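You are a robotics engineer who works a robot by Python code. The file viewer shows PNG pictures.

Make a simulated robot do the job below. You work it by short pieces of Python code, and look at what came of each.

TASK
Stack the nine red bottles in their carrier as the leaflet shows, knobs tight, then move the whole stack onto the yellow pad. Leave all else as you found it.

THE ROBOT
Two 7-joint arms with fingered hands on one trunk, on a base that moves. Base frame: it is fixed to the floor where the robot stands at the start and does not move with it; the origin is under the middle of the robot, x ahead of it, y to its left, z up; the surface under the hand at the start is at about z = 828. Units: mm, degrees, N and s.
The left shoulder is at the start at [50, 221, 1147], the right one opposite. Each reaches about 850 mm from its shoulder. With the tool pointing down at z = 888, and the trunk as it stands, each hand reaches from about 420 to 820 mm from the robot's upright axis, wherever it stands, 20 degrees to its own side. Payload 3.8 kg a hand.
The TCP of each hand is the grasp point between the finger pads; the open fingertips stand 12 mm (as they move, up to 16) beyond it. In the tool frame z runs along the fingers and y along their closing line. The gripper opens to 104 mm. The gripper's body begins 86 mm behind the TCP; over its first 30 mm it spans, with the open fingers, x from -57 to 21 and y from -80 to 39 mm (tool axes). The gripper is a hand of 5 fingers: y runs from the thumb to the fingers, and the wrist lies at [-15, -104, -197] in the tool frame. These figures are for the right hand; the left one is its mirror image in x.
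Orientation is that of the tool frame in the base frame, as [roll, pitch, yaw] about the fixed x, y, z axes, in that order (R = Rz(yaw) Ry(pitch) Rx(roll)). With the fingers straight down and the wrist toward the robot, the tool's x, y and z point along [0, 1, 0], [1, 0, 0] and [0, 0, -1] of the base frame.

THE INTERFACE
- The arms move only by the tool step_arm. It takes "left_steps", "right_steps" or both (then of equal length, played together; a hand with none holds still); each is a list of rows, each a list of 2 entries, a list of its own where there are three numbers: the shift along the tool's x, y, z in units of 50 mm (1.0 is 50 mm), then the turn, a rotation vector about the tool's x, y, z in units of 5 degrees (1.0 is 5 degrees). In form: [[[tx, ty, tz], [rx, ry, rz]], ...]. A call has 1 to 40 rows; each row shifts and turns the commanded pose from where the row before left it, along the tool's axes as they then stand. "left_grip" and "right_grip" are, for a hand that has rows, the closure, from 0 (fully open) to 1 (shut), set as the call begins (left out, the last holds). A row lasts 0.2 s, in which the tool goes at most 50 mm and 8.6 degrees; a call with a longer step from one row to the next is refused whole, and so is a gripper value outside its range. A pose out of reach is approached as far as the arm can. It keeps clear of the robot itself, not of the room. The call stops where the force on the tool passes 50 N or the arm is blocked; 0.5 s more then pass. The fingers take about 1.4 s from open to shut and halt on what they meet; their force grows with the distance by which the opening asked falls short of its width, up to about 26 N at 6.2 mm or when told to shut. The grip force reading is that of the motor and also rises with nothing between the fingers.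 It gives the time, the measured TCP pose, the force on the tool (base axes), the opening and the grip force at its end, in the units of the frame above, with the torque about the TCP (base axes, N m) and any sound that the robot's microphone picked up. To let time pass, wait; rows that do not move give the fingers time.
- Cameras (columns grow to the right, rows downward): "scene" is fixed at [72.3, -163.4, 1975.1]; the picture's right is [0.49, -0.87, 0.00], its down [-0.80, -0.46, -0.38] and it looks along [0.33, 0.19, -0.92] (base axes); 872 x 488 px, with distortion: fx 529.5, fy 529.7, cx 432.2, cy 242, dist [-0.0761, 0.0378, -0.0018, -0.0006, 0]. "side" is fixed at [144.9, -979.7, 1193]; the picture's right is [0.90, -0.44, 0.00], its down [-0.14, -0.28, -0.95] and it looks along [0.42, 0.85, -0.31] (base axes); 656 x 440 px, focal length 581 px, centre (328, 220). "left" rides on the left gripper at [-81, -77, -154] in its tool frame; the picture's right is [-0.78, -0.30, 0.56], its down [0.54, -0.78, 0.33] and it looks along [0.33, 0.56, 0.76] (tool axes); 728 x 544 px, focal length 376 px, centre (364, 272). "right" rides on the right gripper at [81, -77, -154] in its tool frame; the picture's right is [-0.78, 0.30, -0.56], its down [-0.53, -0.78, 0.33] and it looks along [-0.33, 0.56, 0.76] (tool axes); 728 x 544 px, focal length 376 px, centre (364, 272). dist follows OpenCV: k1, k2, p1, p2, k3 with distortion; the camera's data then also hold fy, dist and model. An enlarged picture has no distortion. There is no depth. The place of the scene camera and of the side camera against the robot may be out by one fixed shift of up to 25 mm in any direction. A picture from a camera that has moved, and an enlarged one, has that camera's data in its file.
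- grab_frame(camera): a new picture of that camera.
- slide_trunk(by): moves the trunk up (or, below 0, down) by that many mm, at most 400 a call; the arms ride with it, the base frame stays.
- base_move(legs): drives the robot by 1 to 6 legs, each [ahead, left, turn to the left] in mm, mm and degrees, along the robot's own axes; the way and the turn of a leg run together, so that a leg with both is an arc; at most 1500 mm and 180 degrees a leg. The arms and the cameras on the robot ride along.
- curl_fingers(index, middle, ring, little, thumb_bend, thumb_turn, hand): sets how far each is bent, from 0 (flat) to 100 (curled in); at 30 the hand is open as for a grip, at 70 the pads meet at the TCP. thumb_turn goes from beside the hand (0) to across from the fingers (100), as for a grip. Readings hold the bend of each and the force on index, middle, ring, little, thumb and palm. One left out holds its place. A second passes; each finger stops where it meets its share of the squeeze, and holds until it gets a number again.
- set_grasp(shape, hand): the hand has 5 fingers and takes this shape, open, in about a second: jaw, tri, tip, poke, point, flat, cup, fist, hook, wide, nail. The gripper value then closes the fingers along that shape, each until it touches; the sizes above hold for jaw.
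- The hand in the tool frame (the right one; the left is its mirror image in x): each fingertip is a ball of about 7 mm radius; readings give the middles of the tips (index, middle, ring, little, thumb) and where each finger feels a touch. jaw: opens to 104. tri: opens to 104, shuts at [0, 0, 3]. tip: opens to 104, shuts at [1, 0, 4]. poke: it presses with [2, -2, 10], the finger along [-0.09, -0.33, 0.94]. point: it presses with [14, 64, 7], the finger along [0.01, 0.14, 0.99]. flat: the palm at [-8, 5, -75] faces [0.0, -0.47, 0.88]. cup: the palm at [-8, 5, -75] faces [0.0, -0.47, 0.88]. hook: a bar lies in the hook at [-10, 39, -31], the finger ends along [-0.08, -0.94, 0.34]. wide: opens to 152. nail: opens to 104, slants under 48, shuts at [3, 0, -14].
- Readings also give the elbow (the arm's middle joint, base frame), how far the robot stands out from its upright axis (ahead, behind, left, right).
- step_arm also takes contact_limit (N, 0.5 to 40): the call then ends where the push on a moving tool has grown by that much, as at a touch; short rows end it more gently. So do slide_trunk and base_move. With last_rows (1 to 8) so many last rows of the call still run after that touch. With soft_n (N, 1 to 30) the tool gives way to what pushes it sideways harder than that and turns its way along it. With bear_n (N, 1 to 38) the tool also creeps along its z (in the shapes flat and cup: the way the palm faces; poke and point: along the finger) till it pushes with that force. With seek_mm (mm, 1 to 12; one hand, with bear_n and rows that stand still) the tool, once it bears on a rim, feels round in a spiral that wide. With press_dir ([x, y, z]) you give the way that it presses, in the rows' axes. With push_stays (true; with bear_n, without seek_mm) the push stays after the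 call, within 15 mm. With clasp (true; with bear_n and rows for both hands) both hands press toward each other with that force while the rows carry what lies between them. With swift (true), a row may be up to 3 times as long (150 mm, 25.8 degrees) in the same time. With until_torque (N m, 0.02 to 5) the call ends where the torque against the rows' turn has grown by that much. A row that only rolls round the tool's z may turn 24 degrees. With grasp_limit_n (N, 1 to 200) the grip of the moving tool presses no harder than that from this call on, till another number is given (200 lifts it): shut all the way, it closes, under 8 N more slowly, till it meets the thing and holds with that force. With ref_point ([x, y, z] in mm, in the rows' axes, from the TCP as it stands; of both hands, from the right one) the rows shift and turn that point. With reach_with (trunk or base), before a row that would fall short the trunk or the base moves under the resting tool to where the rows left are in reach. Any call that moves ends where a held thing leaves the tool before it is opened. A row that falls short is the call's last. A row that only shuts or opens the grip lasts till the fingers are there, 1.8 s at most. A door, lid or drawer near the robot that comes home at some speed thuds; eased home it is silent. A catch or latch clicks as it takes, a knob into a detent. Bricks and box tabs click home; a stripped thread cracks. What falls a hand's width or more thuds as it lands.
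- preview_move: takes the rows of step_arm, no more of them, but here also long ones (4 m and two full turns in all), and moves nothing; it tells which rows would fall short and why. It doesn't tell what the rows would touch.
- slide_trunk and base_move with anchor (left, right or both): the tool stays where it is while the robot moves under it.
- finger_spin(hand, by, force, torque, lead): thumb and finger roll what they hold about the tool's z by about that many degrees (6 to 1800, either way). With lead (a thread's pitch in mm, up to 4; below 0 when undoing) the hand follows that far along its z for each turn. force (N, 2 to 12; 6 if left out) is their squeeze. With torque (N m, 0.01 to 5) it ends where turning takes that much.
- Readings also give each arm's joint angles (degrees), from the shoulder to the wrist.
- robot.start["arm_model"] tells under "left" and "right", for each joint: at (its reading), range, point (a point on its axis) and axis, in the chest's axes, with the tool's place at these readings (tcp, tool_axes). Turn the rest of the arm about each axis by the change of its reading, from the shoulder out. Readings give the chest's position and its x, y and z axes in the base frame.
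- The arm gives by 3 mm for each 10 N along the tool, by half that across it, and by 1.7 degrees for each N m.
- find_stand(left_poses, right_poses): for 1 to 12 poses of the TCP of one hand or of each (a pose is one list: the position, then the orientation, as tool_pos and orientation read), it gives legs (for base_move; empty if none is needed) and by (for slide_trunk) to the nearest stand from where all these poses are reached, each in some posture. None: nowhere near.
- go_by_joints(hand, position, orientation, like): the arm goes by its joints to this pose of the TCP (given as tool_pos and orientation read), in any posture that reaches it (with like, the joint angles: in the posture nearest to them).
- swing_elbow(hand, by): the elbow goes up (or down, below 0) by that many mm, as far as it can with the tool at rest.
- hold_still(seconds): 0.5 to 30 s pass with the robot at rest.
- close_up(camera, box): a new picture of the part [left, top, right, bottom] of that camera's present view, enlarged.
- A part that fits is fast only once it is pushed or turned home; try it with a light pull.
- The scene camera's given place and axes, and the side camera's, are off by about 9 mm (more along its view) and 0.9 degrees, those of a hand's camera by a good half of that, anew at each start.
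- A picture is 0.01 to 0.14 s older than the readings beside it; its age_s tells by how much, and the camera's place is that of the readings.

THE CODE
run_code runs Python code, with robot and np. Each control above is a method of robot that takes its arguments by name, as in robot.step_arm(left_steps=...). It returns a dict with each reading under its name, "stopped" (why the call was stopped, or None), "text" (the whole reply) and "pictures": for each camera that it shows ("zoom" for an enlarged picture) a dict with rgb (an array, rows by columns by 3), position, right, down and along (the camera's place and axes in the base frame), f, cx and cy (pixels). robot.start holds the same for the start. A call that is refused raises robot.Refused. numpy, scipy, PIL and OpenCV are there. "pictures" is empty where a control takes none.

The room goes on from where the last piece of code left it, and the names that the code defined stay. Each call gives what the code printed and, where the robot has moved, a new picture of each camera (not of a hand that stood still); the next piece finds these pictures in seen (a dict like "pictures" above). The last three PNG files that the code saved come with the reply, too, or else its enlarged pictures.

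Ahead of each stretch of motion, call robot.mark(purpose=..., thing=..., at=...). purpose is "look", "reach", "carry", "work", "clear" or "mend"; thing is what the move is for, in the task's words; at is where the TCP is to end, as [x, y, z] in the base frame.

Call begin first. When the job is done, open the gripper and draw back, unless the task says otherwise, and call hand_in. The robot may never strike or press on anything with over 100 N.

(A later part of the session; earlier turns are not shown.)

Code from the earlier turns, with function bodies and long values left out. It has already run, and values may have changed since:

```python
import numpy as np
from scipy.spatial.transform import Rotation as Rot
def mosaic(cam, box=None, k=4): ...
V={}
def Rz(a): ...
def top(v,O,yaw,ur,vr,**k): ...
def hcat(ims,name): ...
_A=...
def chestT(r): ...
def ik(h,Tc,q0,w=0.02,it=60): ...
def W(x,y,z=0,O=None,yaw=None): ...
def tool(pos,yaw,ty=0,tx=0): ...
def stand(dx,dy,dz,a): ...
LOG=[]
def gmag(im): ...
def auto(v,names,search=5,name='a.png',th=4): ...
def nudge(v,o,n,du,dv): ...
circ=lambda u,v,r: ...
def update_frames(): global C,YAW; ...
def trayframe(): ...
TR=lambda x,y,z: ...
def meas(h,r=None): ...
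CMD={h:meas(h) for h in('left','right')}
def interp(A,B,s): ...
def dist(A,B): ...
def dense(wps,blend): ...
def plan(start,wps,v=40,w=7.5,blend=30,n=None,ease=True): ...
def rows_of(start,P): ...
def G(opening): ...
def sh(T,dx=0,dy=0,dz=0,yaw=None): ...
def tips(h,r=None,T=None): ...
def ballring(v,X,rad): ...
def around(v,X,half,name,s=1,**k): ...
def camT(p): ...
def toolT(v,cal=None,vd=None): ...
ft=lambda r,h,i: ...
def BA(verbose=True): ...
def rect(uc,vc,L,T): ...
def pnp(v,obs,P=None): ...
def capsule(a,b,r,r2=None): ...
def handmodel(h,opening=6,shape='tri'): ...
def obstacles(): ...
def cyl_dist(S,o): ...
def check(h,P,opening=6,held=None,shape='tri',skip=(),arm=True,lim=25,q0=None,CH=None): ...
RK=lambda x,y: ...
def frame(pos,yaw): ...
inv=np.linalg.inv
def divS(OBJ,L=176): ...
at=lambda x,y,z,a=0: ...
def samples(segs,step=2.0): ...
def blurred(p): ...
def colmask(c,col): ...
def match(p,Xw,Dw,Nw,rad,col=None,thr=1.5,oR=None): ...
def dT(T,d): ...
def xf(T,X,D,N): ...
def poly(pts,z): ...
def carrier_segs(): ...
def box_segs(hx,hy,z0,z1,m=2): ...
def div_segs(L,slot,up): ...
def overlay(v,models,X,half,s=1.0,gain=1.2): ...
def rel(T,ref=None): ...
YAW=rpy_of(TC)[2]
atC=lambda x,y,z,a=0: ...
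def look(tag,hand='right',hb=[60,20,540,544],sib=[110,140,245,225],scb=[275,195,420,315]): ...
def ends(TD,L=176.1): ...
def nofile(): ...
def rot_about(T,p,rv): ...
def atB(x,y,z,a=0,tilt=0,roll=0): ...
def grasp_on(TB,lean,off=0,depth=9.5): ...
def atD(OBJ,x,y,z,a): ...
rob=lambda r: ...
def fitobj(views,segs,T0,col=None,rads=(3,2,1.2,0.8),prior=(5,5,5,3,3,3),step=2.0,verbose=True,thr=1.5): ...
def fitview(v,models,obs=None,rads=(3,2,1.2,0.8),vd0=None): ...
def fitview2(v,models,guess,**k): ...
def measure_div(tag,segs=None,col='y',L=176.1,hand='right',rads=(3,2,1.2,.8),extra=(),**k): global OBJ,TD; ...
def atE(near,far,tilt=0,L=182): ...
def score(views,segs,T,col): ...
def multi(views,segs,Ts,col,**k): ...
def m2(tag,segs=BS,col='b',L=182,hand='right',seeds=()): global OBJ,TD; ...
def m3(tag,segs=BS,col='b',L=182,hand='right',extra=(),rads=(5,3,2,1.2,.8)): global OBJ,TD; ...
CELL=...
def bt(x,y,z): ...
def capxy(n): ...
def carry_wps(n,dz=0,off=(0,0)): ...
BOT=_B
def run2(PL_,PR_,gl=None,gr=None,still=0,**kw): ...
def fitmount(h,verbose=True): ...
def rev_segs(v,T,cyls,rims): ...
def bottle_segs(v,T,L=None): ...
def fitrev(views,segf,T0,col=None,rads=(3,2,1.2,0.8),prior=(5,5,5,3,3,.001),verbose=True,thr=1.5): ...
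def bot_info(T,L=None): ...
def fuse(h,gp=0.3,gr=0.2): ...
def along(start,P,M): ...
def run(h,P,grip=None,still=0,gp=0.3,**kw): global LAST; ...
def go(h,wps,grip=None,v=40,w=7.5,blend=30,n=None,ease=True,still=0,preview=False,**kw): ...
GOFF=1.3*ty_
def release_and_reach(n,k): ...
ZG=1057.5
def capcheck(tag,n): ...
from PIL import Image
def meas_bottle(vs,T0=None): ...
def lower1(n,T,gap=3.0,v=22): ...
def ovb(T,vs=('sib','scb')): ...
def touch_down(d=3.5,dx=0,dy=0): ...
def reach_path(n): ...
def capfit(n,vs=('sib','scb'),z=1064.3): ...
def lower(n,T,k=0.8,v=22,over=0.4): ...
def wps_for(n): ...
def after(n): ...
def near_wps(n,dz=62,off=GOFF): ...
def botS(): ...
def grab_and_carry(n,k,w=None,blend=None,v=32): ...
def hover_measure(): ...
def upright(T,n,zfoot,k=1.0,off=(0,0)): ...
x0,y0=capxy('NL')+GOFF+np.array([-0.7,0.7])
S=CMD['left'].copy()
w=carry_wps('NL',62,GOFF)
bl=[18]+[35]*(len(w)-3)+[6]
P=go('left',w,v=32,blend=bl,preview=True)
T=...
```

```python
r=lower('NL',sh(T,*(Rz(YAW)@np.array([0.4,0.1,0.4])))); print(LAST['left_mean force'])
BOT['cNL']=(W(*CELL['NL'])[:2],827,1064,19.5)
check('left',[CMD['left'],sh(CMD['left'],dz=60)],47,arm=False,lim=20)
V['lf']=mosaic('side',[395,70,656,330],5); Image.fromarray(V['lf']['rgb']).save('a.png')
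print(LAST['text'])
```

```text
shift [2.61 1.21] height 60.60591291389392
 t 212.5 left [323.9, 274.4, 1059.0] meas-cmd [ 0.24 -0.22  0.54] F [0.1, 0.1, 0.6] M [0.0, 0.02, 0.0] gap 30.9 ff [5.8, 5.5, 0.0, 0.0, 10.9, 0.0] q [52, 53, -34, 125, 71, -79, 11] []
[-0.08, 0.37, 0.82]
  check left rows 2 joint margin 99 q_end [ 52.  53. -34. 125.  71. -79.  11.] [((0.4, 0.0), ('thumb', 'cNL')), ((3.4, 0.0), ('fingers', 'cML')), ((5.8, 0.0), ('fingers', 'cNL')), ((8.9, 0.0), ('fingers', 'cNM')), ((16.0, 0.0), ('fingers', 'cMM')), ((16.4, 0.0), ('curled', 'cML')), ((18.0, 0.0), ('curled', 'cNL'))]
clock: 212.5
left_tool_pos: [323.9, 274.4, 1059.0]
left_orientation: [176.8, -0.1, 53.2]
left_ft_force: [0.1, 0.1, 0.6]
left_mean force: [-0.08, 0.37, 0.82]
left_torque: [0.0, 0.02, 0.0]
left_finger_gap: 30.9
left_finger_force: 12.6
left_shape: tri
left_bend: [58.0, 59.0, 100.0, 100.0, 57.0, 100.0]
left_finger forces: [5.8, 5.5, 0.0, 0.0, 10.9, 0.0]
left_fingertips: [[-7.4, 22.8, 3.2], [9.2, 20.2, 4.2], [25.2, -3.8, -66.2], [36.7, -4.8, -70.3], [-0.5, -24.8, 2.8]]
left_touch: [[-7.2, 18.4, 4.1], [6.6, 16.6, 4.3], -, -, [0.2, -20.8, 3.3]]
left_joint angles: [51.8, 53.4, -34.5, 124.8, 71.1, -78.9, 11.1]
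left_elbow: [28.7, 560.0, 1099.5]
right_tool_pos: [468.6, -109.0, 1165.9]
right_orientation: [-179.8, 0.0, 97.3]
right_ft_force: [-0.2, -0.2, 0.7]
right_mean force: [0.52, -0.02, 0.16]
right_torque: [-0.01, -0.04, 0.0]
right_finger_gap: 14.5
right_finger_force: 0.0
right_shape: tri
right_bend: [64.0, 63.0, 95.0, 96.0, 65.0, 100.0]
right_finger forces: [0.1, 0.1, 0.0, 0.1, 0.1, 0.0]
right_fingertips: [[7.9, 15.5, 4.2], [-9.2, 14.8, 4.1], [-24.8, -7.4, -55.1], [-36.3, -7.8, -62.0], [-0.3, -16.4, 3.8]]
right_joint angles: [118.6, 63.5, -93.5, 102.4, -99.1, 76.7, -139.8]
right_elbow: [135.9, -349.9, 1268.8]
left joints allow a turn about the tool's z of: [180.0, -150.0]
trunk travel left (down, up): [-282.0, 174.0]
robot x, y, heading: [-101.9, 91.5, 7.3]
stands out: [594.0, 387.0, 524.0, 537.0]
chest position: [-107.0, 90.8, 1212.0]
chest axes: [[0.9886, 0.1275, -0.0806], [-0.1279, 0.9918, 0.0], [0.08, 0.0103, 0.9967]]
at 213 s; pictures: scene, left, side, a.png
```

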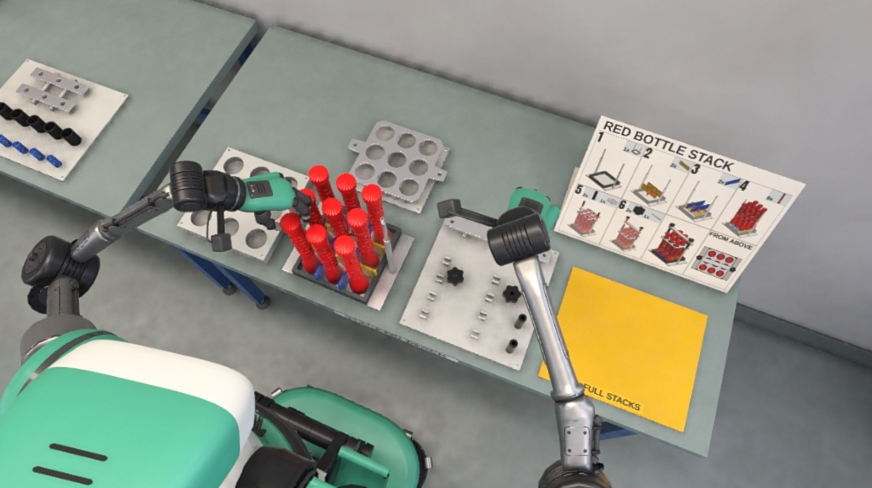

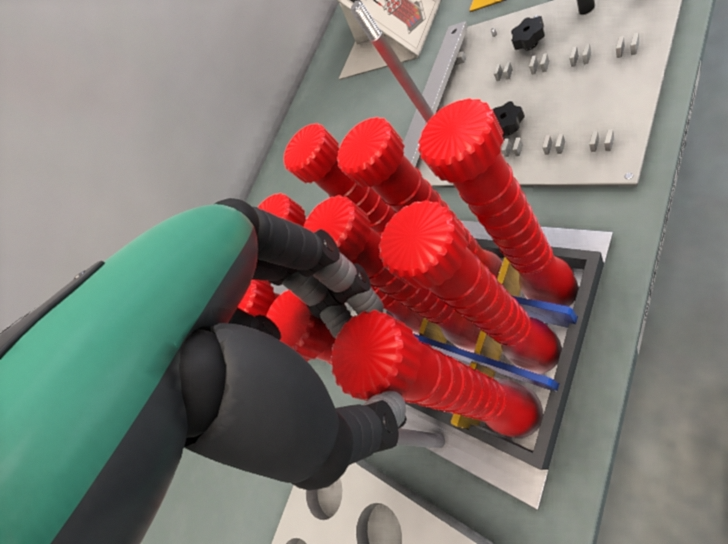

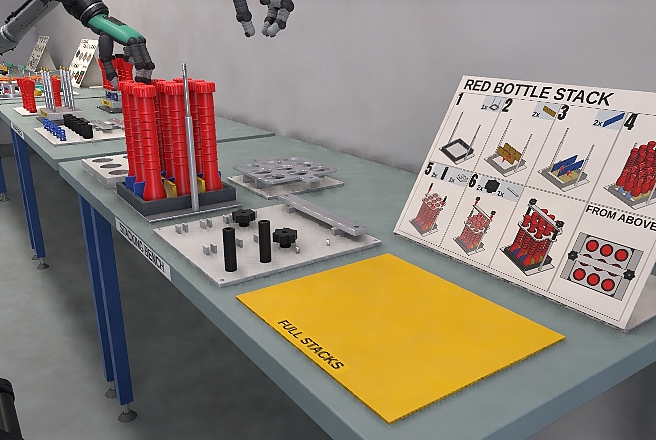

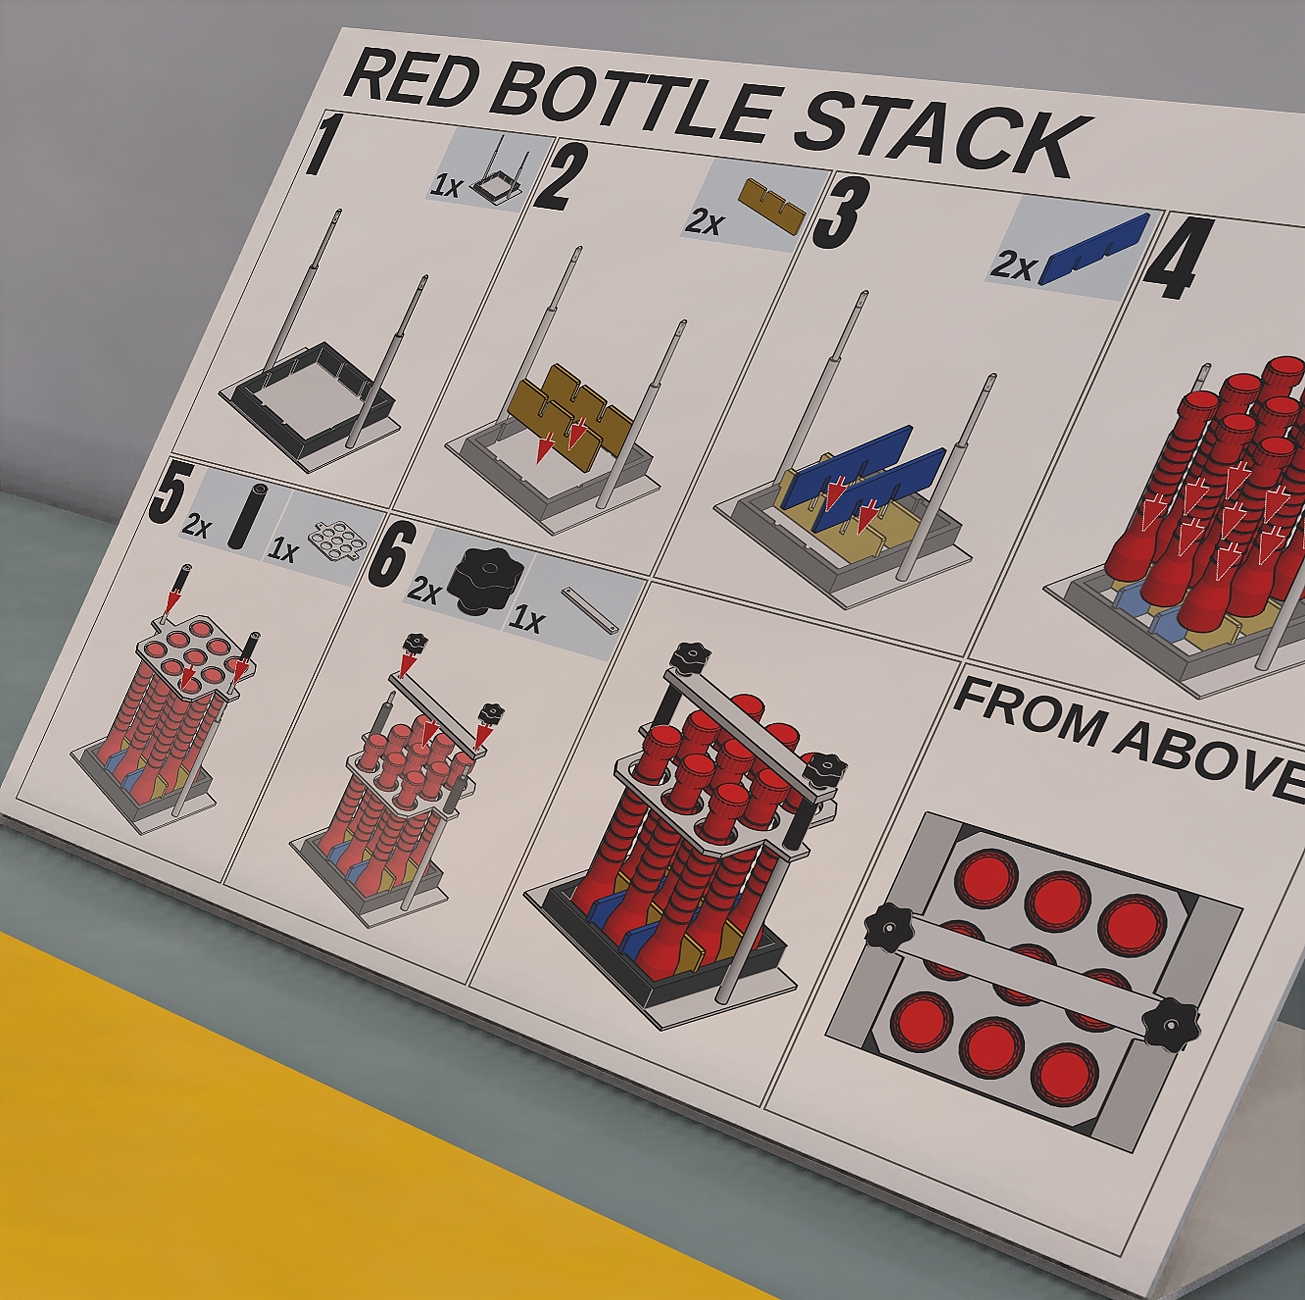

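```python
V['scP']=mosaic('scene',[335,110,460,220],6); V['siP']=mosaic('side',[225,150,350,205],6)
PC=np.array([645.6,249.9,856.8]); PYW=8.1
top('scP',PC,PYW,(-140,140),(-110,110),res=5,name='a.png',grid=10)
Image.fromarray(V['siP']['rgb']).resize((V['siP']['rgb'].shape[1]*2,V['siP']['rgb'].shape[0]*2),Image.BICUBIC).save('b.png')
print([k for k in V])
```

```text
['sc0', 'si0', 'r0', 'l0', 'r1', 'l1', 'sc1', 'r2', 'si2', 'sc2', 'r3', 'si3', 'r4', 'si4', 'sc4', 'r5', 'si5', 'sc5', 'r6', 'si6', 'sc6', 'r7', 'si7', 'sc7', 'r8', 'si8', 'sc8', 'r9', 'si9', 'sc9', 'si10', 'sc10', 'r11', 'si11', 'r12', 'si12', 'r13', 'si13', 'sc13', 'z', 'si14', 'sc14', 'si15', 'sc15', 'r15', 'r16', 'si16', 'sc16', 'r17', 'si17', 'sc17', 'r18', 'si18', 'sc18', 'si19', 'sc19', 'r20', 'si20', 'sc20', 'si20b', 'r21', 'si21', 'r22', 'si22', 'sc22', 'r23', 'si23', 'sc23', 'r24', 'si24', 'sc24', 'r25', 'si25', 'sc25', 'r26', 'si26', 'sc26', 'r27', 'si27', 'sc27', 'r28', 'si28', 'sc28', 'r29', 'si29', 'sc29', 'r30', 'si30', 'sc30', 'si31', 'sc31', 'si32', 'sc32', 'si33', 'sc33', 'si34', 'sc34', 'si35', 'sc35', 'r36', 'si36', 'sc36', 'si36b', 'r37', 'si37', 'r38', 'si38', 'sc38', 'r39', 'si39', 'sc39', 'si40', 'sc40', 'si41', 'sc41', 'si42', 'sc42', 'l43', 'si43', 'sc43', 'l44', 'l45', 'si45', 'sc45', 'si46', 'sc46', 'sc47', 'si47', 'l', 'si', 'lb', 'sib', 'scb', 'lc', 'lf', 'scP', 'siP']
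at 213 s; pictures: a.png, b.png
```

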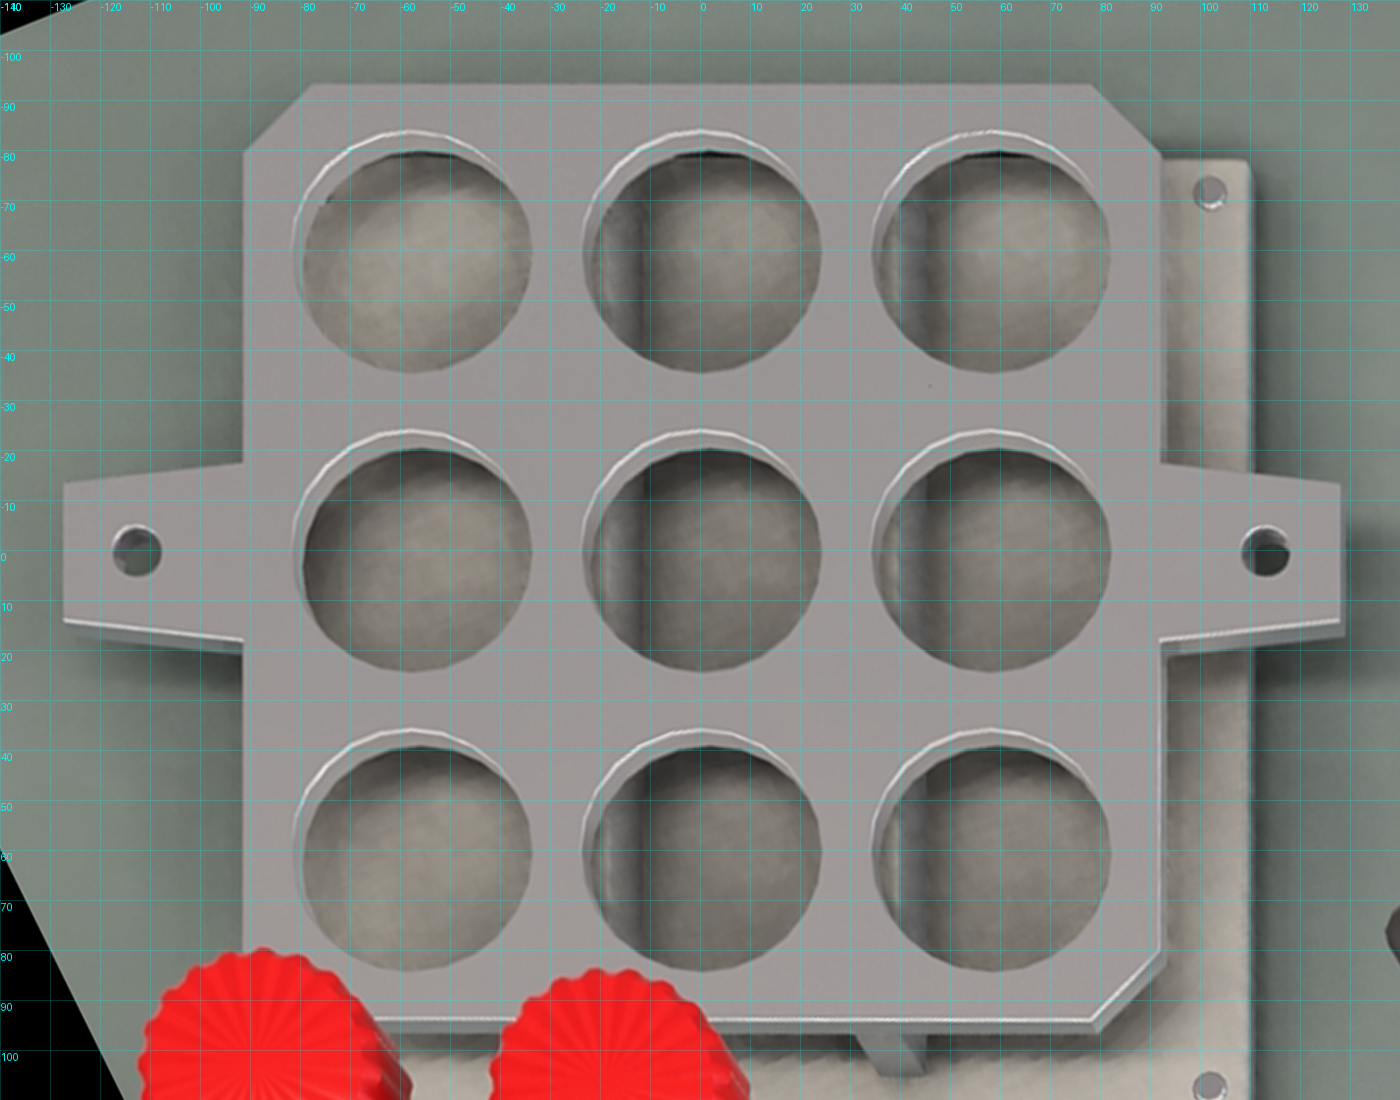

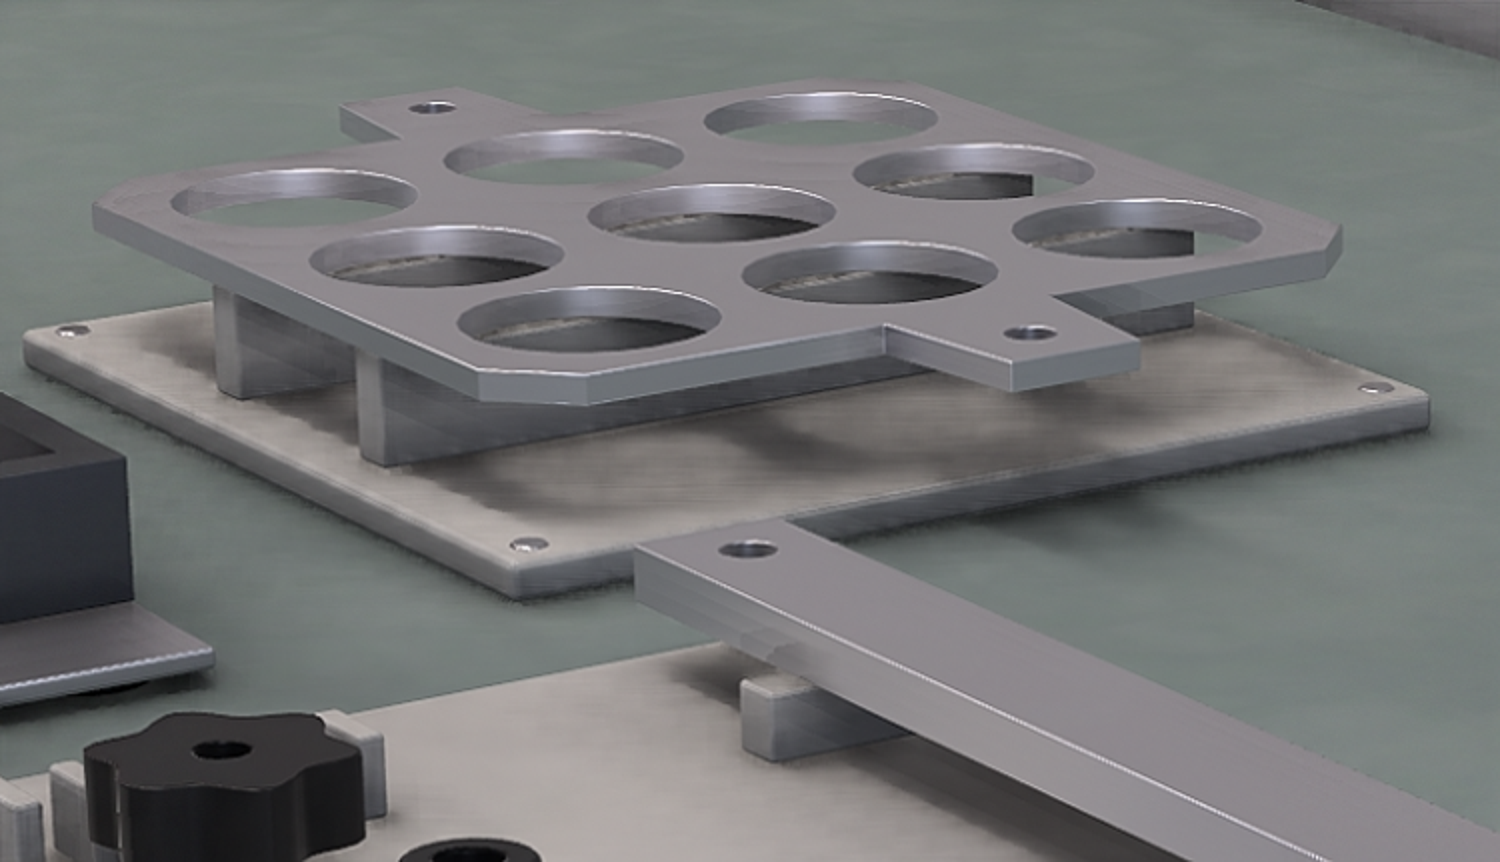

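```python
def circ_segs(cx,cy,r,z,n=None,N=None):
    n=n or max(12,int(2*np.pi*r/2.0)); A=np.linspace(0,2*np.pi,n+1)
    return [((cx+r*np.cos(a),cy+r*np.sin(a),z),(cx+r*np.cos(b),cy+r*np.sin(b),z)) for a,b in zip(A[:-1],A[1:])]
hx,hy,ch=93.5,91.7,14
OUT=[(hx,hy-ch),(hx-ch,hy),(17.7,hy),(13.8,127.6),(-13.8,127.6),(-17.7,hy),(-hx+ch,hy),(-hx,hy-ch),(-hx,-hy+ch),(-hx+ch,-hy),(-17.7,-hy),(-13.8,-127.6),(13.8,-127.6),(17.7,-hy),(hx-ch,-hy),(hx,-hy+ch)]
PLS=[]
for a,b in zip(OUT,OUT[1:]+OUT[:1]):
    d=np.array(b)-a; n=np.array([d[1],-d[0],0])/np.linalg.norm(d)
    PLS.append(((*a,0),(*b,0),[[0,0,1],list(n)])); PLS.append(((*a,-6),(*b,-6),[list(n),[0,0,-1]]))
for x in(-60,0,60):
    for y in(-58,0,58): PLS+=circ_segs(x,y,23.95,0)
for y in(-112.9,112.9): PLS+=circ_segs(0,y,5,0,16)
TP=fitobj(['scP','siP'],PLS,frame(PC,PYW),rads=(2,1.2,0.8),prior=(5,5,5,.3,.3,3)); print(TP[:3,3],rel(TP,np.eye(4)))
hcat([overlay('scP',[(PLS,TP)],TP[:3,3],(340,300),s=1.2),overlay('siP',[(PLS,TP)],TP[:3,3],(340,140),s=1.4)],'a.png')
LEAN=25
def ear_tool(h,Tp,lean=LEAN,y=119.5,zc=-3.6,dx=0):
    s=1 if h=='left' else -1
    T=tool([0,0,0],0,-s*lean,0)
    ball=np.array([-s*1.0*0,0,3.5]); T[:3,3]=np.array([dx,s*y,zc])-T[:3,:3]@ball
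    return Tp@T
TPs=frame(W(0.0,-0.45,1016),YAW); TPh=frame(W(0,-0.45,1120),YAW)
def pose6(T): return [*map(float,T[:3,3]),*map(float,Rot.from_matrix(T[:3,:3]).as_euler('xyz',degrees=True))]
for h in('left','right'): print(h,np.round(pose6(ear_tool(h,TP)),1), ear_tool(h,TP)[:3,2])
L=[pose6(ear_tool('left',T)) for T in(TP,sh(TP,dz=270),TPh,TPs)]; R=[pose6(ear_tool('right',T)) for T in(TP,sh(TP,dz=270),TPh,TPs)]
r=robot.find_stand(left_poses=L,right_poses=R); print(r['text'])
```

```text
fit ['scP n=1222 med=0.14', 'siP n=1293 med=0.18'] d [-0.33 -0.33 -0.04  0.04 -0.06  0.  ]
[645.27 249.57 856.76] [645.27 249.57 856.76   0.03  -0.06   8.1 ]
left [628.2 369.3 856.4 179.9  25.   98.1] [ 0.06 -0.42 -0.91]
right [662.3 129.8 856.3 179.9 -25.   98.1] [-0.06  0.42 -0.91]
legs: [[150.0, 75.0, 0.0]]
by: -200.0
at 213 s; pictures: scene, side, a.png
```

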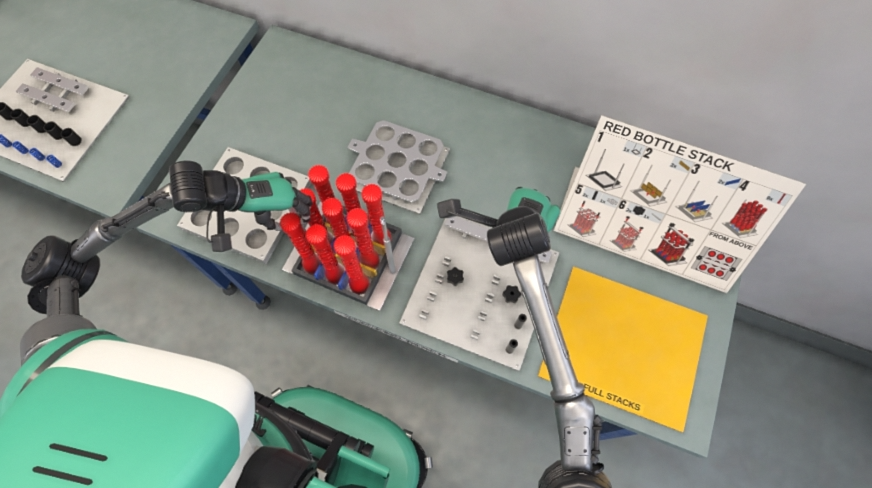

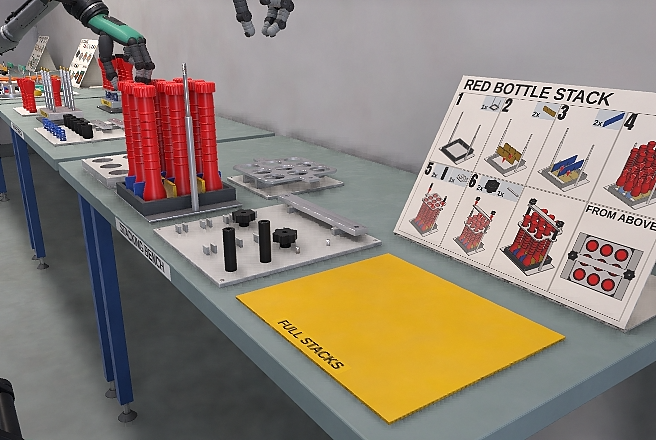

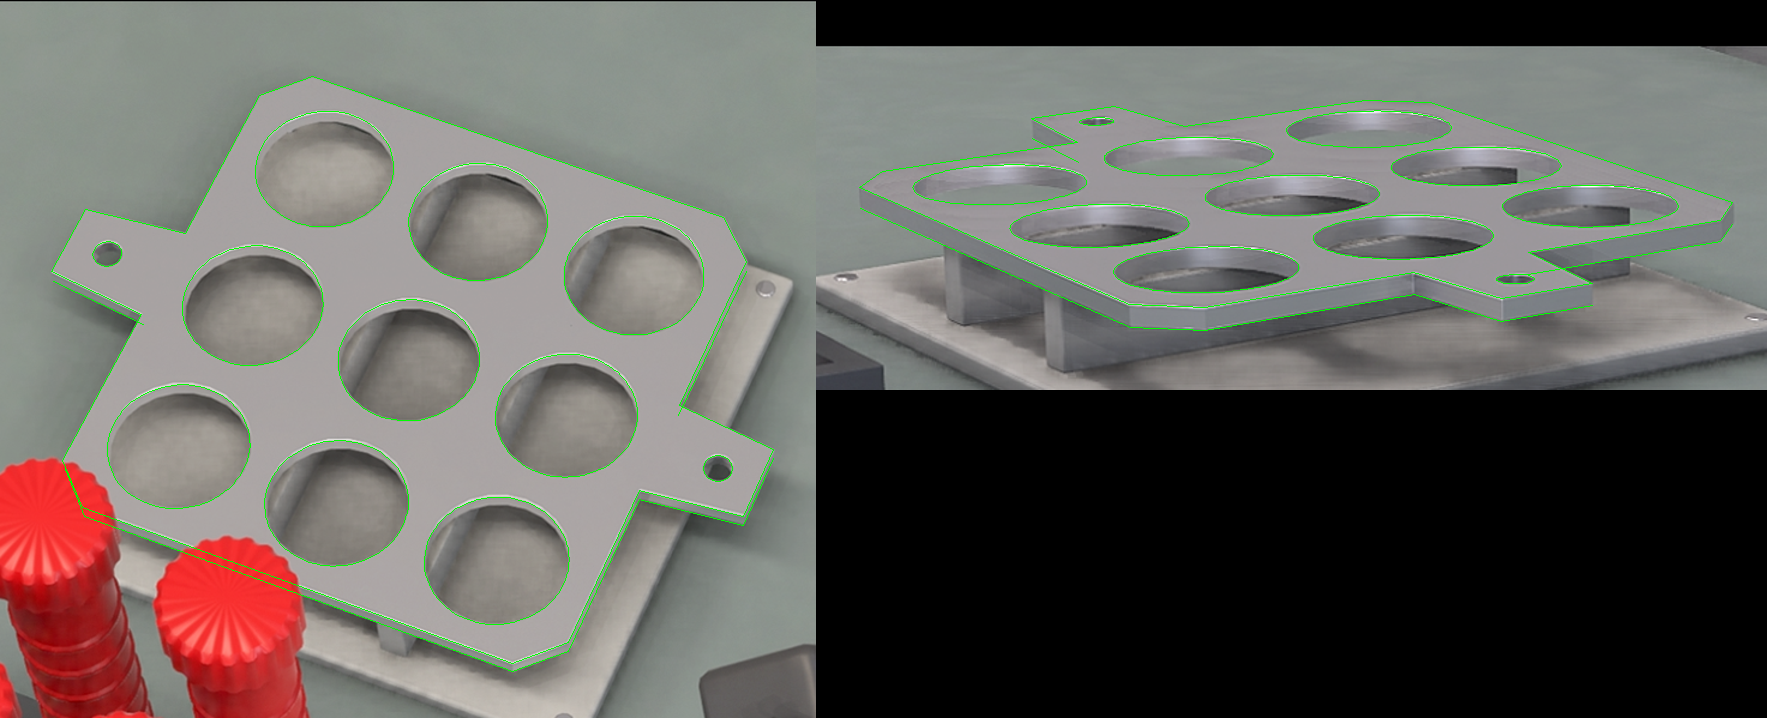

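```python
print(robot.start['chest position'],robot.start['chest axes'],robot.start['trunk travel left (down, up)'],robot.start['stands out'])
prev=None
for r in LOG:
    c=(tuple(np.round(np.array(r['chest position'])/4)),)
    if c!=prev: print(r['clock'],r['chest position'],r['chest axes'][0],r['trunk travel left (down, up)'],r['robot x, y, heading'],r['stands out'])
    prev=c
print(_A['left']['rg'],_A['right']['rg'])
print(robot.start['arm_model']['left'])
```

```text
[10.6, 0.4, 1152.4] [[0.99, 0.0, -0.141], [0.0, 1.0, -0.0001], [0.141, 0.0001, 0.99]] [-225.0, 231.0] [550.0, 316.0, 541.0, 366.0]
1.3 [-6.2, -0.1, 1208.2] [0.9965, 0.0, -0.0834] [-280.0, 176.0] [0.9, -2.4, -0.1] [551.0, 316.0, 532.0, 381.0]
3.0 [-104.7, 88.9, 1208.5] [0.9882, 0.1277, -0.085] [-280.0, 177.0] [-101.9, 91.4, 7.4] [552.0, 387.0, 529.0, 383.0]
3.9 [-106.1, 90.1, 1208.3] [0.9884, 0.1274, -0.0831] [-280.0, 177.0] [-101.9, 91.5, 7.3] [550.0, 387.0, 532.0, 380.0]
6.9 [-105.8, 89.8, 1208.3] [0.9883, 0.1274, -0.0833] [-280.0, 177.0] [-101.9, 91.5, 7.3] [486.0, 387.0, 532.0, 559.0]
9.4 [-106.2, 90.3, 1209.7] [0.9884, 0.1274, -0.0823] [-280.0, 177.0] [-101.9, 91.5, 7.3] [487.0, 387.0, 532.0, 555.0]
14.8 [-106.1, 89.9, 1207.0] [0.9883, 0.1274, -0.084] [-280.0, 177.0] [-101.9, 91.5, 7.3] [579.0, 387.0, 531.0, 341.0]
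15.6 [-106.2, 90.1, 1207.0] [0.9883, 0.1274, -0.0839] [-280.0, 177.0] [-101.9, 91.5, 7.3] [577.0, 387.0, 532.0, 341.0]
17.0 [-106.4, 89.9, 1207.0] [0.9883, 0.1274, -0.0838] [-279.0, 177.0] [-101.9, 91.5, 7.3] [577.0, 387.0, 532.0, 341.0]
23.1 [-106.7, 90.1, 1207.8] [0.9883, 0.1274, -0.0839] [-279.0, 177.0] [-101.9, 91.5, 7.3] [585.0, 387.0, 532.0, 341.0]
26.4 [-107.1, 89.8, 1208.4] [0.9884, 0.1274, -0.0831] [-279.0, 177.0] [-101.9, 91.5, 7.3] [530.0, 387.0, 531.0, 506.0]
29.7 [-105.7, 90.4, 1208.6] [0.9884, 0.1274, -0.0832] [-279.0, 177.0] [-101.9, 91.5, 7.3] [525.0, 387.0, 531.0, 504.0]
77.1 [-106.5, 90.9, 1207.8] [0.9884, 0.1274, -0.0825] [-278.0, 178.0] [-101.9, 91.5, 7.3] [650.0, 387.0, 531.0, 460.0]
106.8 [-106.6, 89.9, 1209.5] [0.9885, 0.1274, -0.0812] [-282.0, 175.0] [-101.9, 91.5, 7.3] [594.0, 387.0, 420.0, 537.0]
108.2 [-106.7, 90.2, 1209.5] [0.9885, 0.1275, -0.0812] [-282.0, 175.0] [-101.9, 91.5, 7.3] [594.0, 387.0, 432.0, 537.0]
120.2 [-106.7, 89.9, 1209.6] [0.9885, 0.1275, -0.081] [-282.0, 174.0] [-101.9, 91.5, 7.3] [594.0, 387.0, 401.0, 537.0]
122.0 [-106.7, 90.2, 1209.6] [0.9885, 0.1275, -0.0811] [-282.0, 174.0] [-101.9, 91.5, 7.3] [594.0, 387.0, 416.0, 537.0]
127.6 [-107.2, 89.5, 1210.8] [0.9885, 0.1275, -0.0818] [-282.0, 174.0] [-101.9, 91.5, 7.3] [655.0, 387.0, 490.0, 537.0]
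140.1 [-106.6, 90.6, 1209.6] [0.9885, 0.1275, -0.0818] [-282.0, 174.0] [-101.9, 91.5, 7.3] [654.0, 387.0, 496.0, 537.0]
152.5 [-107.3, 90.5, 1212.0] [0.9886, 0.1275, -0.0806] [-282.0, 174.0] [-101.9, 91.5, 7.3] [594.0, 387.0, 544.0, 537.0]
183.3 [-107.3, 89.8, 1209.4] [0.9884, 0.1274, -0.0824] [-282.0, 174.0] [-101.9, 91.5, 7.3] [618.0, 387.0, 456.0, 537.0]
190.0 [-106.3, 90.4, 1209.9] [0.9885, 0.1275, -0.0818] [-282.0, 174.0] [-101.9, 91.5, 7.3] [594.0, 387.0, 571.0, 537.0]
196.2 [-107.3, 89.7, 1211.7] [0.9886, 0.1274, -0.0804] [-282.0, 174.0] [-101.9, 91.5, 7.3] [594.0, 387.0, 488.0, 537.0]
203.7 [-107.5, 89.8, 1209.0] [0.9884, 0.1275, -0.0826] [-282.0, 174.0] [-101.8, 91.5, 7.4] [593.0, 387.0, 570.0, 537.0]
204.9 [-107.3, 90.1, 1209.0] [0.9884, 0.1274, -0.0829] [-282.0, 174.0] [-101.9, 91.5, 7.3] [594.0, 387.0, 570.0, 537.0]
210.8 [-106.7, 90.6, 1212.0] [0.9885, 0.1274, -0.0809] [-282.0, 174.0] [-101.9, 91.5, 7.3] [594.0, 387.0, 514.0, 537.0]
[[ -66.  170.]
 [ -23.  147.]
 [-147.  147.]
 [   2.  144.]
 [-164.  164.]
 [-115.  115.]
 [-172.  172.]] [[ -66.  170.]
 [ -23.  147.]
 [-147.  147.]
 [   2.  144.]
 [-164.  164.]
 [-115.  115.]
 [-172.  172.]]
{'at': [-1.02, 56.79, 53.26, 121.82, 71.8, -103.23, 4.01], 'range': [[-66.0, 170.0], [-23.0, 147.0], [-147.0, 147.0], [2.0, 144.0], [-164.0, 164.0], [-115.0, 115.0], [-172.0, 172.0]], 'point': [[39.7, 151.9, 0.2], [39.7, 221.0, 0.3], [38.9, 294.3, -47.7], [54.9, 478.3, -140.1], [119.1, 499.0, -54.5], [235.8, 483.8, 135.0], [274.8, 483.8, 96.2]], 'axis': [[0.0, -1.0, -0.0001], [0.9998, 0.0, -0.0175], [0.0096, -0.8367, 0.5476], [0.7925, -0.3276, -0.5145], [-0.5233, 0.0682, -0.8494], [-0.0501, -0.9975, -0.0492], [-0.7084, 0.0008, 0.7058]], 'slides': [False, False, False, False, False, False, False], 'tcp': [367.0, 468.6, -45.5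], 'tool_axes': [[0.0008, 1.0, -0.0004], [0.99, -0.0007, 0.141], [0.141, -0.0005, -0.99]]}
at 213 s; pictures: none, as the robot has not moved
```

```python
BASE=np.array([-101.9,91.5,7.3])
def chest_at(a=0,l=0,dz=0,turn=0,base=None,z0=1209.5):
    b=BASE if base is None else base
    z=z0+dz; x=-4.8-0.305*(z-1209.5); pit=4.7-0.0597*(z-1209.5)
    B=frame([b[0],b[1],0],b[2])@frame([a,l,0],turn)
    T=np.eye(4); T[:3,:3]=Rot.from_euler('y',pit,degrees=True).as_matrix(); T[:3,3]=[x,0,z]
    return B@T
print(np.round(chest_at(),3),np.round(chestT(LAST),3))
def follow(h,CH,P,q0,it=25):
    q=np.array(q0,float); Ci=inv(CH); out=[]
    for T in P:
        q,err,m,J=ik(h,Ci@T,q,w=0.01,it=it); out.append((q.copy(),err,m,J@CH[:3,:3].T+CH[:3,3]))
    return out
def seqP(h,lean):
    keys=[CMD[h],ear_tool(h,sh(TP,dz=270),lean),ear_tool(h,TP,lean),ear_tool(h,sh(TP,dz=270),lean),ear_tool(h,TPh,lean),ear_tool(h,TPs,lean)]
    if h=='left': keys[0]=sh(keys[0],dz=90)
    P=[]
    for A,B in zip(keys[:-1],keys[1:]): P+=[interp(A,B,s) for s in(1/3,2/3,1)]
    return P
import time; t0=time.time()
for lean in(25,):
  for a,l,dz in[(0,0,0),(0,0,-110),(0,0,-160),(60,0,0),(60,0,-60),(60,60,-60),(60,60,-110),(100,60,0),(100,60,-60),(100,60,-110),(0,60,-110)]:
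    CH=chest_at(a,l,dz); s='lean %d a %d l %d dz %d'%(lean,a,l,dz)
    for h in('left','right'):
        o=follow(h,CH,seqP(h,lean),LAST[h+'_joint angles'])
        s+=' | %s err %.0f mg %.0f pick q4 %.0f q6 %.0f; hover q6 %.0f mg %.0f'%(h[0],max(x[1] for x in o),min(x[2] for x in o),o[5][0][3],o[5][0][5],o[11][0][5],o[11][2])
    print(s)
print(time.time()-t0)
```

```text
[[   0.99   -0.13    0.08 -106.66]
 [   0.13    0.99    0.01   90.89]
 [  -0.08    0.      1.   1209.5 ]
 [   0.      0.      0.      1.  ]] [[   0.99   -0.13    0.08 -107.  ]
 [   0.13    0.99    0.01   90.8 ]
 [  -0.08    0.      1.   1212.  ]
 [   0.      0.      0.      1.  ]]
lean 25 a 0 l 0 dz 0 | l err 1177 mg 0 pick q4 2 q6 -115; hover q6 -115 mg 0 | r err 73 mg 0 pick q4 2 q6 37; hover q6 63 mg 28
lean 25 a 0 l 0 dz -110 | l err 776 mg 0 pick q4 69 q6 -22; hover q6 -77 mg 31 | r err 736 mg 0 pick q4 2 q6 81; hover q6 102 mg 0
lean 25 a 0 l 0 dz -160 | l err 14 mg 17 pick q4 57 q6 -58; hover q6 -88 mg 27 | r err 745 mg 0 pick q4 2 q6 87; hover q6 98 mg 0
lean 25 a 60 l 0 dz 0 | l err 0 mg 13 pick q4 49 q6 -44; hover q6 -67 mg 15 | r err 0 mg 13 pick q4 45 q6 31; hover q6 66 mg 15
lean 25 a 60 l 0 dz -60 | l err 0 mg 9 pick q4 65 q6 -49; hover q6 -75 mg 16 | r err 0 mg 10 pick q4 62 q6 36; hover q6 72 mg 16
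lean 25 a 60 l 60 dz -60 | l err 0 mg 8 pick q4 66 q6 -49; hover q6 -79 mg 15 | r err 0 mg 8 pick q4 63 q6 36; hover q6 72 mg 15
lean 25 a 60 l 60 dz -110 | l err 0 mg 7 pick q4 75 q6 -53; hover q6 -83 mg 18 | r err 0 mg 7 pick q4 72 q6 42; hover q6 78 mg 18
lean 25 a 100 l 60 dz 0 | l err 0 mg 3 pick q4 68 q6 -44; hover q6 -72 mg 5 | r err 0 mg 3 pick q4 65 q6 29; hover q6 66 mg 5
lean 25 a 100 l 60 dz -60 | l err 2 mg 0 pick q4 80 q6 -49; hover q6 -78 mg 7 | r err 3 mg 0 pick q4 78 q6 36; hover q6 73 mg 7
lean 25 a 100 l 60 dz -110 | l err 2 mg 0 pick q4 87 q6 -53; hover q6 -84 mg 11 | r err 2 mg 0 pick q4 86 q6 42; hover q6 80 mg 11
lean 25 a 0 l 60 dz -110 | l err 0 mg 17 pick q4 49 q6 -53; hover q6 -84 mg 29 | r err 549 mg 0 pick q4 45 q6 44; hover q6 94 mg 0
4.941250324249268
at 213 s; pictures: none, as the robot has not moved
```

```python
def seqP(h,lean,n=6):
    keys=[CMD[h],ear_tool(h,sh(TP,dz=200),lean),ear_tool(h,TP,lean),ear_tool(h,sh(TP,dz=270),lean),ear_tool(h,TPh,lean),ear_tool(h,TPs,lean)]
    if h=='left': keys[0]=sh(keys[0],dz=90)
    P=[]
    for A,B in zip(keys[:-1],keys[1:]): P+=[interp(A,B,s) for s in np.arange(1,n+1)/n]
    return P
for a,l,dz in[(60,0,0),(50,50,0),(40,50,-40),(20,50,-80)]:
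    CH=chest_at(a,l,dz); print(a,l,dz)
    for h in('left','right'):
        o=follow(h,CH,seqP(h,25),LAST[h+'_joint angles'],it=16)
        for i in(11,17,23,29): print('  ',h[0],i,np.round(o[i][0]),'err %.1f mg %.0f'%o[i][1:3],'elbow',np.round(o[i][3][3]),'wrist',np.round(o[i][3][5]))
```

```text
60 0 0
   l 11 [ 60.  26. -48.  49.  66. -45.  15.] err 0.0 mg 47 elbow [ 184.  458. 1067.] wrist [ 511.  451. 1029.]
   l 17 [ 83.  30. -47.  59.  67. -72.  28.] err 0.0 mg 43 elbow [ 208.  482. 1174.] wrist [ 511.  451. 1299.]
   l 23 [ 62.  78. -39. 129.  82. -68.  58.] err 0.0 mg 15 elbow [   7.  612. 1182.] wrist [ 256.  426. 1292.]
   l 29 [ 50.  82. -47. 131.  69. -51.  61.] err 0.0 mg 13 elbow [ -14.  614. 1177.] wrist [ 256.  426. 1188.]
   r 11 [  77.   18.  -90.   45.  -96.   31. -145.] err 0.0 mg 27 elbow [ 300. -141. 1121.] wrist [ 572.   19. 1029.]
   r 17 [ 101.   23.  -85.   56.  -92.   56. -139.] err 0.0 mg 33 elbow [ 307. -168. 1241.] wrist [ 572.   19. 1299.]
   r 23 [ 106.   57.  -85.  129. -108.   66.  -94.] err 0.0 mg 15 elbow [ 226. -321. 1245.] wrist [ 311.   -6. 1292.]
   r 29 [  92.   58.  -90.  131. -127.   59.  -89.] err 0.0 mg 13 elbow [ 226. -325. 1196.] wrist [ 311.   -6. 1188.]
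50 50 0
   l 11 [ 63.  20. -51.  45.  63. -43.  20.] err 0.0 mg 43 elbow [ 186.  478. 1073.] wrist [ 511.  451. 1029.]
   l 17 [ 85.  24. -50.  56.  65. -70.  31.] err 0.0 mg 45 elbow [ 208.  504. 1181.] wrist [ 511.  451. 1299.]
   l 23 [ 69.  67. -46. 128.  74. -74.  66.] err 0.0 mg 16 elbow [  45.  645. 1166.] wrist [ 256.  426. 1292.]
   l 29 [ 58.  71. -54. 131.  61. -59.  69.] err 0.0 mg 13 elbow [  18.  650. 1149.] wrist [ 256.  426. 1188.]
   r 11 [  75.   20.  -84.   41.  -90.   33. -158.] err 0.0 mg 14 elbow [ 280. -106. 1115.] wrist [ 572.   19. 1029.]
   r 17 [ 100.   26.  -81.   53.  -90.   58. -147.] err 0.0 mg 25 elbow [ 288. -135. 1235.] wrist [ 572.   19. 1299.]
   r 23 [ 103.   66.  -82.  128. -104.   64. -104.] err 0.0 mg 16 elbow [ 179. -302. 1231.] wrist [ 311.   -6. 1292.]
   r 29 [  88.   67.  -86.  131. -122.   55.  -99.] err 0.0 mg 13 elbow [ 174. -306. 1192.] wrist [ 311.   -6. 1188.]
40 50 -40
   l 11 [ 68.  24. -54.  52.  63. -47.  26.] err 0.0 mg 47 elbow [ 185.  498. 1044.] wrist [ 511.  451. 1029.]
   l 17 [ 94.  23. -52.  52.  68. -73.  31.] err 0.0 mg 42 elbow [ 214.  500. 1166.] wrist [ 511.  451. 1299.]
   l 23 [ 81.  65. -48. 126.  80. -77.  66.] err 0.0 mg 18 elbow [  57.  644. 1145.] wrist [ 256.  426. 1292.]
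   l 29 [ 71.  72. -57. 131.  67. -62.  69.] err 0.0 mg 13 elbow [  25.  653. 1128.] wrist [ 256.  426. 1188.]
   r 11 [  82.   25.  -86.   49.  -93.   36. -151.] err 0.0 mg 21 elbow [ 285. -127. 1094.] wrist [ 572.   19. 1029.]
   r 17 [ 106.   24.  -80.   49.  -89.   62. -148.] err 0.0 mg 24 elbow [ 290. -126. 1213.] wrist [ 572.   19. 1299.]
   r 23 [ 109.   64.  -79.  126.  -98.   68. -105.] err 0.0 mg 18 elbow [ 185. -297. 1203.] wrist [ 311.   -6. 1292.]
   r 29 [  96.   68.  -84.  131. -115.   59. -101.] err 0.0 mg 13 elbow [ 177. -306. 1164.] wrist [ 311.   -6. 1188.]
20 50 -80
   l 11 [ 75.  24. -56.  52.  66. -50.  27.] err 0.0 mg 47 elbow [ 185.  500. 1024.] wrist [ 511.  451. 1029.]
   l 17 [104.  19. -53.  41.  70. -74.  27.] err 0.0 mg 39 elbow [ 213.  476. 1161.] wrist [ 511.  451. 1299.]
   l 23 [ 93.  62. -51. 120.  84. -81.  65.] err 0.0 mg 24 elbow [  66.  636. 1123.] wrist [ 256.  426. 1292.]
   l 29 [ 83.  70. -60. 128.  74. -66.  67.] err 0.0 mg 16 elbow [  30.  650. 1103.] wrist [ 256.  426. 1188.]
   r 11 [  88.   25.  -85.   49.  -92.   40. -151.] err 0.0 mg 21 elbow [ 280. -128. 1070.] wrist [ 572.   19. 1029.]
   r 17 [ 112.   18.  -78.   37.  -87.   66. -153.] err 0.0 mg 19 elbow [ 282.  -95. 1193.] wrist [ 572.   19. 1299.]
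   r 23 [ 115.   61.  -77.  120.  -93.   72. -108.] err 0.0 mg 24 elbow [ 186. -288. 1175.] wrist [ 311.   -6. 1292.]
   r 29 [ 103.   66.  -81.  128. -107.   63. -104.] err 0.0 mg 16 elbow [ 175. -302. 1136.] wrist [ 311.   -6. 1188.]
at 213 s; pictures: none, as the robot has not moved
```

```python
def prev2(PL,PR):
    r=robot.preview_move(left_steps=rows_of(CMD['left'],PL),right_steps=rows_of(CMD['right'],PR)); return r['text']
def keys(h,lean=25):
    K=[sh(CMD[h],dz=85 if h=='left' else 0),ear_tool(h,sh(TP,dz=280),lean),ear_tool(h,TP,lean),ear_tool(h,sh(TP,dz=270),lean),ear_tool(h,TPh,lean),ear_tool(h,TPs,lean)]
    return K
B0_=frame([BASE[0],BASE[1],0],BASE[2])
for a,l in[(45,0),(60,0),(60,30),(75,30)]:
    S=B0_@inv(B0_@frame([a,l,0],0))
    KL=keys('left');KR=keys('right')
    KL=[KL[0]]+[S@T for T in KL[1:]]; KR=[KR[0]]+[S@T for T in KR[1:]]
    print(a,l,prev2(KL,KR)[:600]); print()
```

```text
45 0 every row is in reach
left fingertips at the last pose, as now bent (base frame): [[351.0, 331.0, 1015.0], [347.0, 346.0, 1008.0], [316.0, 387.0, 1065.0], [314.0, 399.0, 1063.0], [302.0, 333.0, 1013.0]]
right fingertips at the last pose, as now bent (base frame): [[370.0, 107.0, 1016.0], [372.0, 92.0, 1009.0], [356.0, 50.0, 1056.0], [356.0, 37.0, 1057.0], [340.0, 96.0, 1013.0]]

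60 0 every row is in reach
left fingertips at the last pose, as now bent (base frame): [[336.0, 329.0, 1015.0], [332.0, 344.0, 1008.0], [302.0, 385.0, 1065.0], [299.0, 397.0, 1063.0], [287.0, 331.0, 1013.0]]
right fingertips at the last pose, as now bent (base frame): [[355.0, 105.0, 1016.0], [357.0, 90.0, 1009.0], [341.0, 48.0, 1056.0], [341.0, 35.0, 1058.0], [326.0, 94.0, 1013.0]]

60 30 every row is in reach
left fingertips at the last pose, as now bent (base frame): [[340.0, 300.0, 1015.0], [336.0, 315.0, 1008.0], [305.0, 355.0, 1065.0], [303.0, 367.0, 1063.0], [291.0, 301.0, 1013.0]]
right fingertips at the last pose, as now bent (base frame): [[359.0, 75.0, 1016.0], [361.0, 60.0, 1009.0], [345.0, 18.0, 1056.0], [345.0, 5.0, 1058.0], [330.0, 64.0, 1013.0]]

75 30 every row is in reach
left fingertips at the last pose, as now bent (base frame): [[325.0, 298.0, 1015.0], [321.0, 313.0, 1008.0], [291.0, 353.0, 1065.0], [288.0, 365.0, 1063.0], [276.0, 299.0, 1013.0]]
right fingertips at the last pose, as now bent (base frame): [[344.0, 73.0, 1016.0], [346.0, 58.0, 1009.0], [330.0, 16.0, 1056.0], [330.0, 3.0, 1058.0], [315.0, 62.0, 1013.0]]
at 213 s; pictures: scene, side
```

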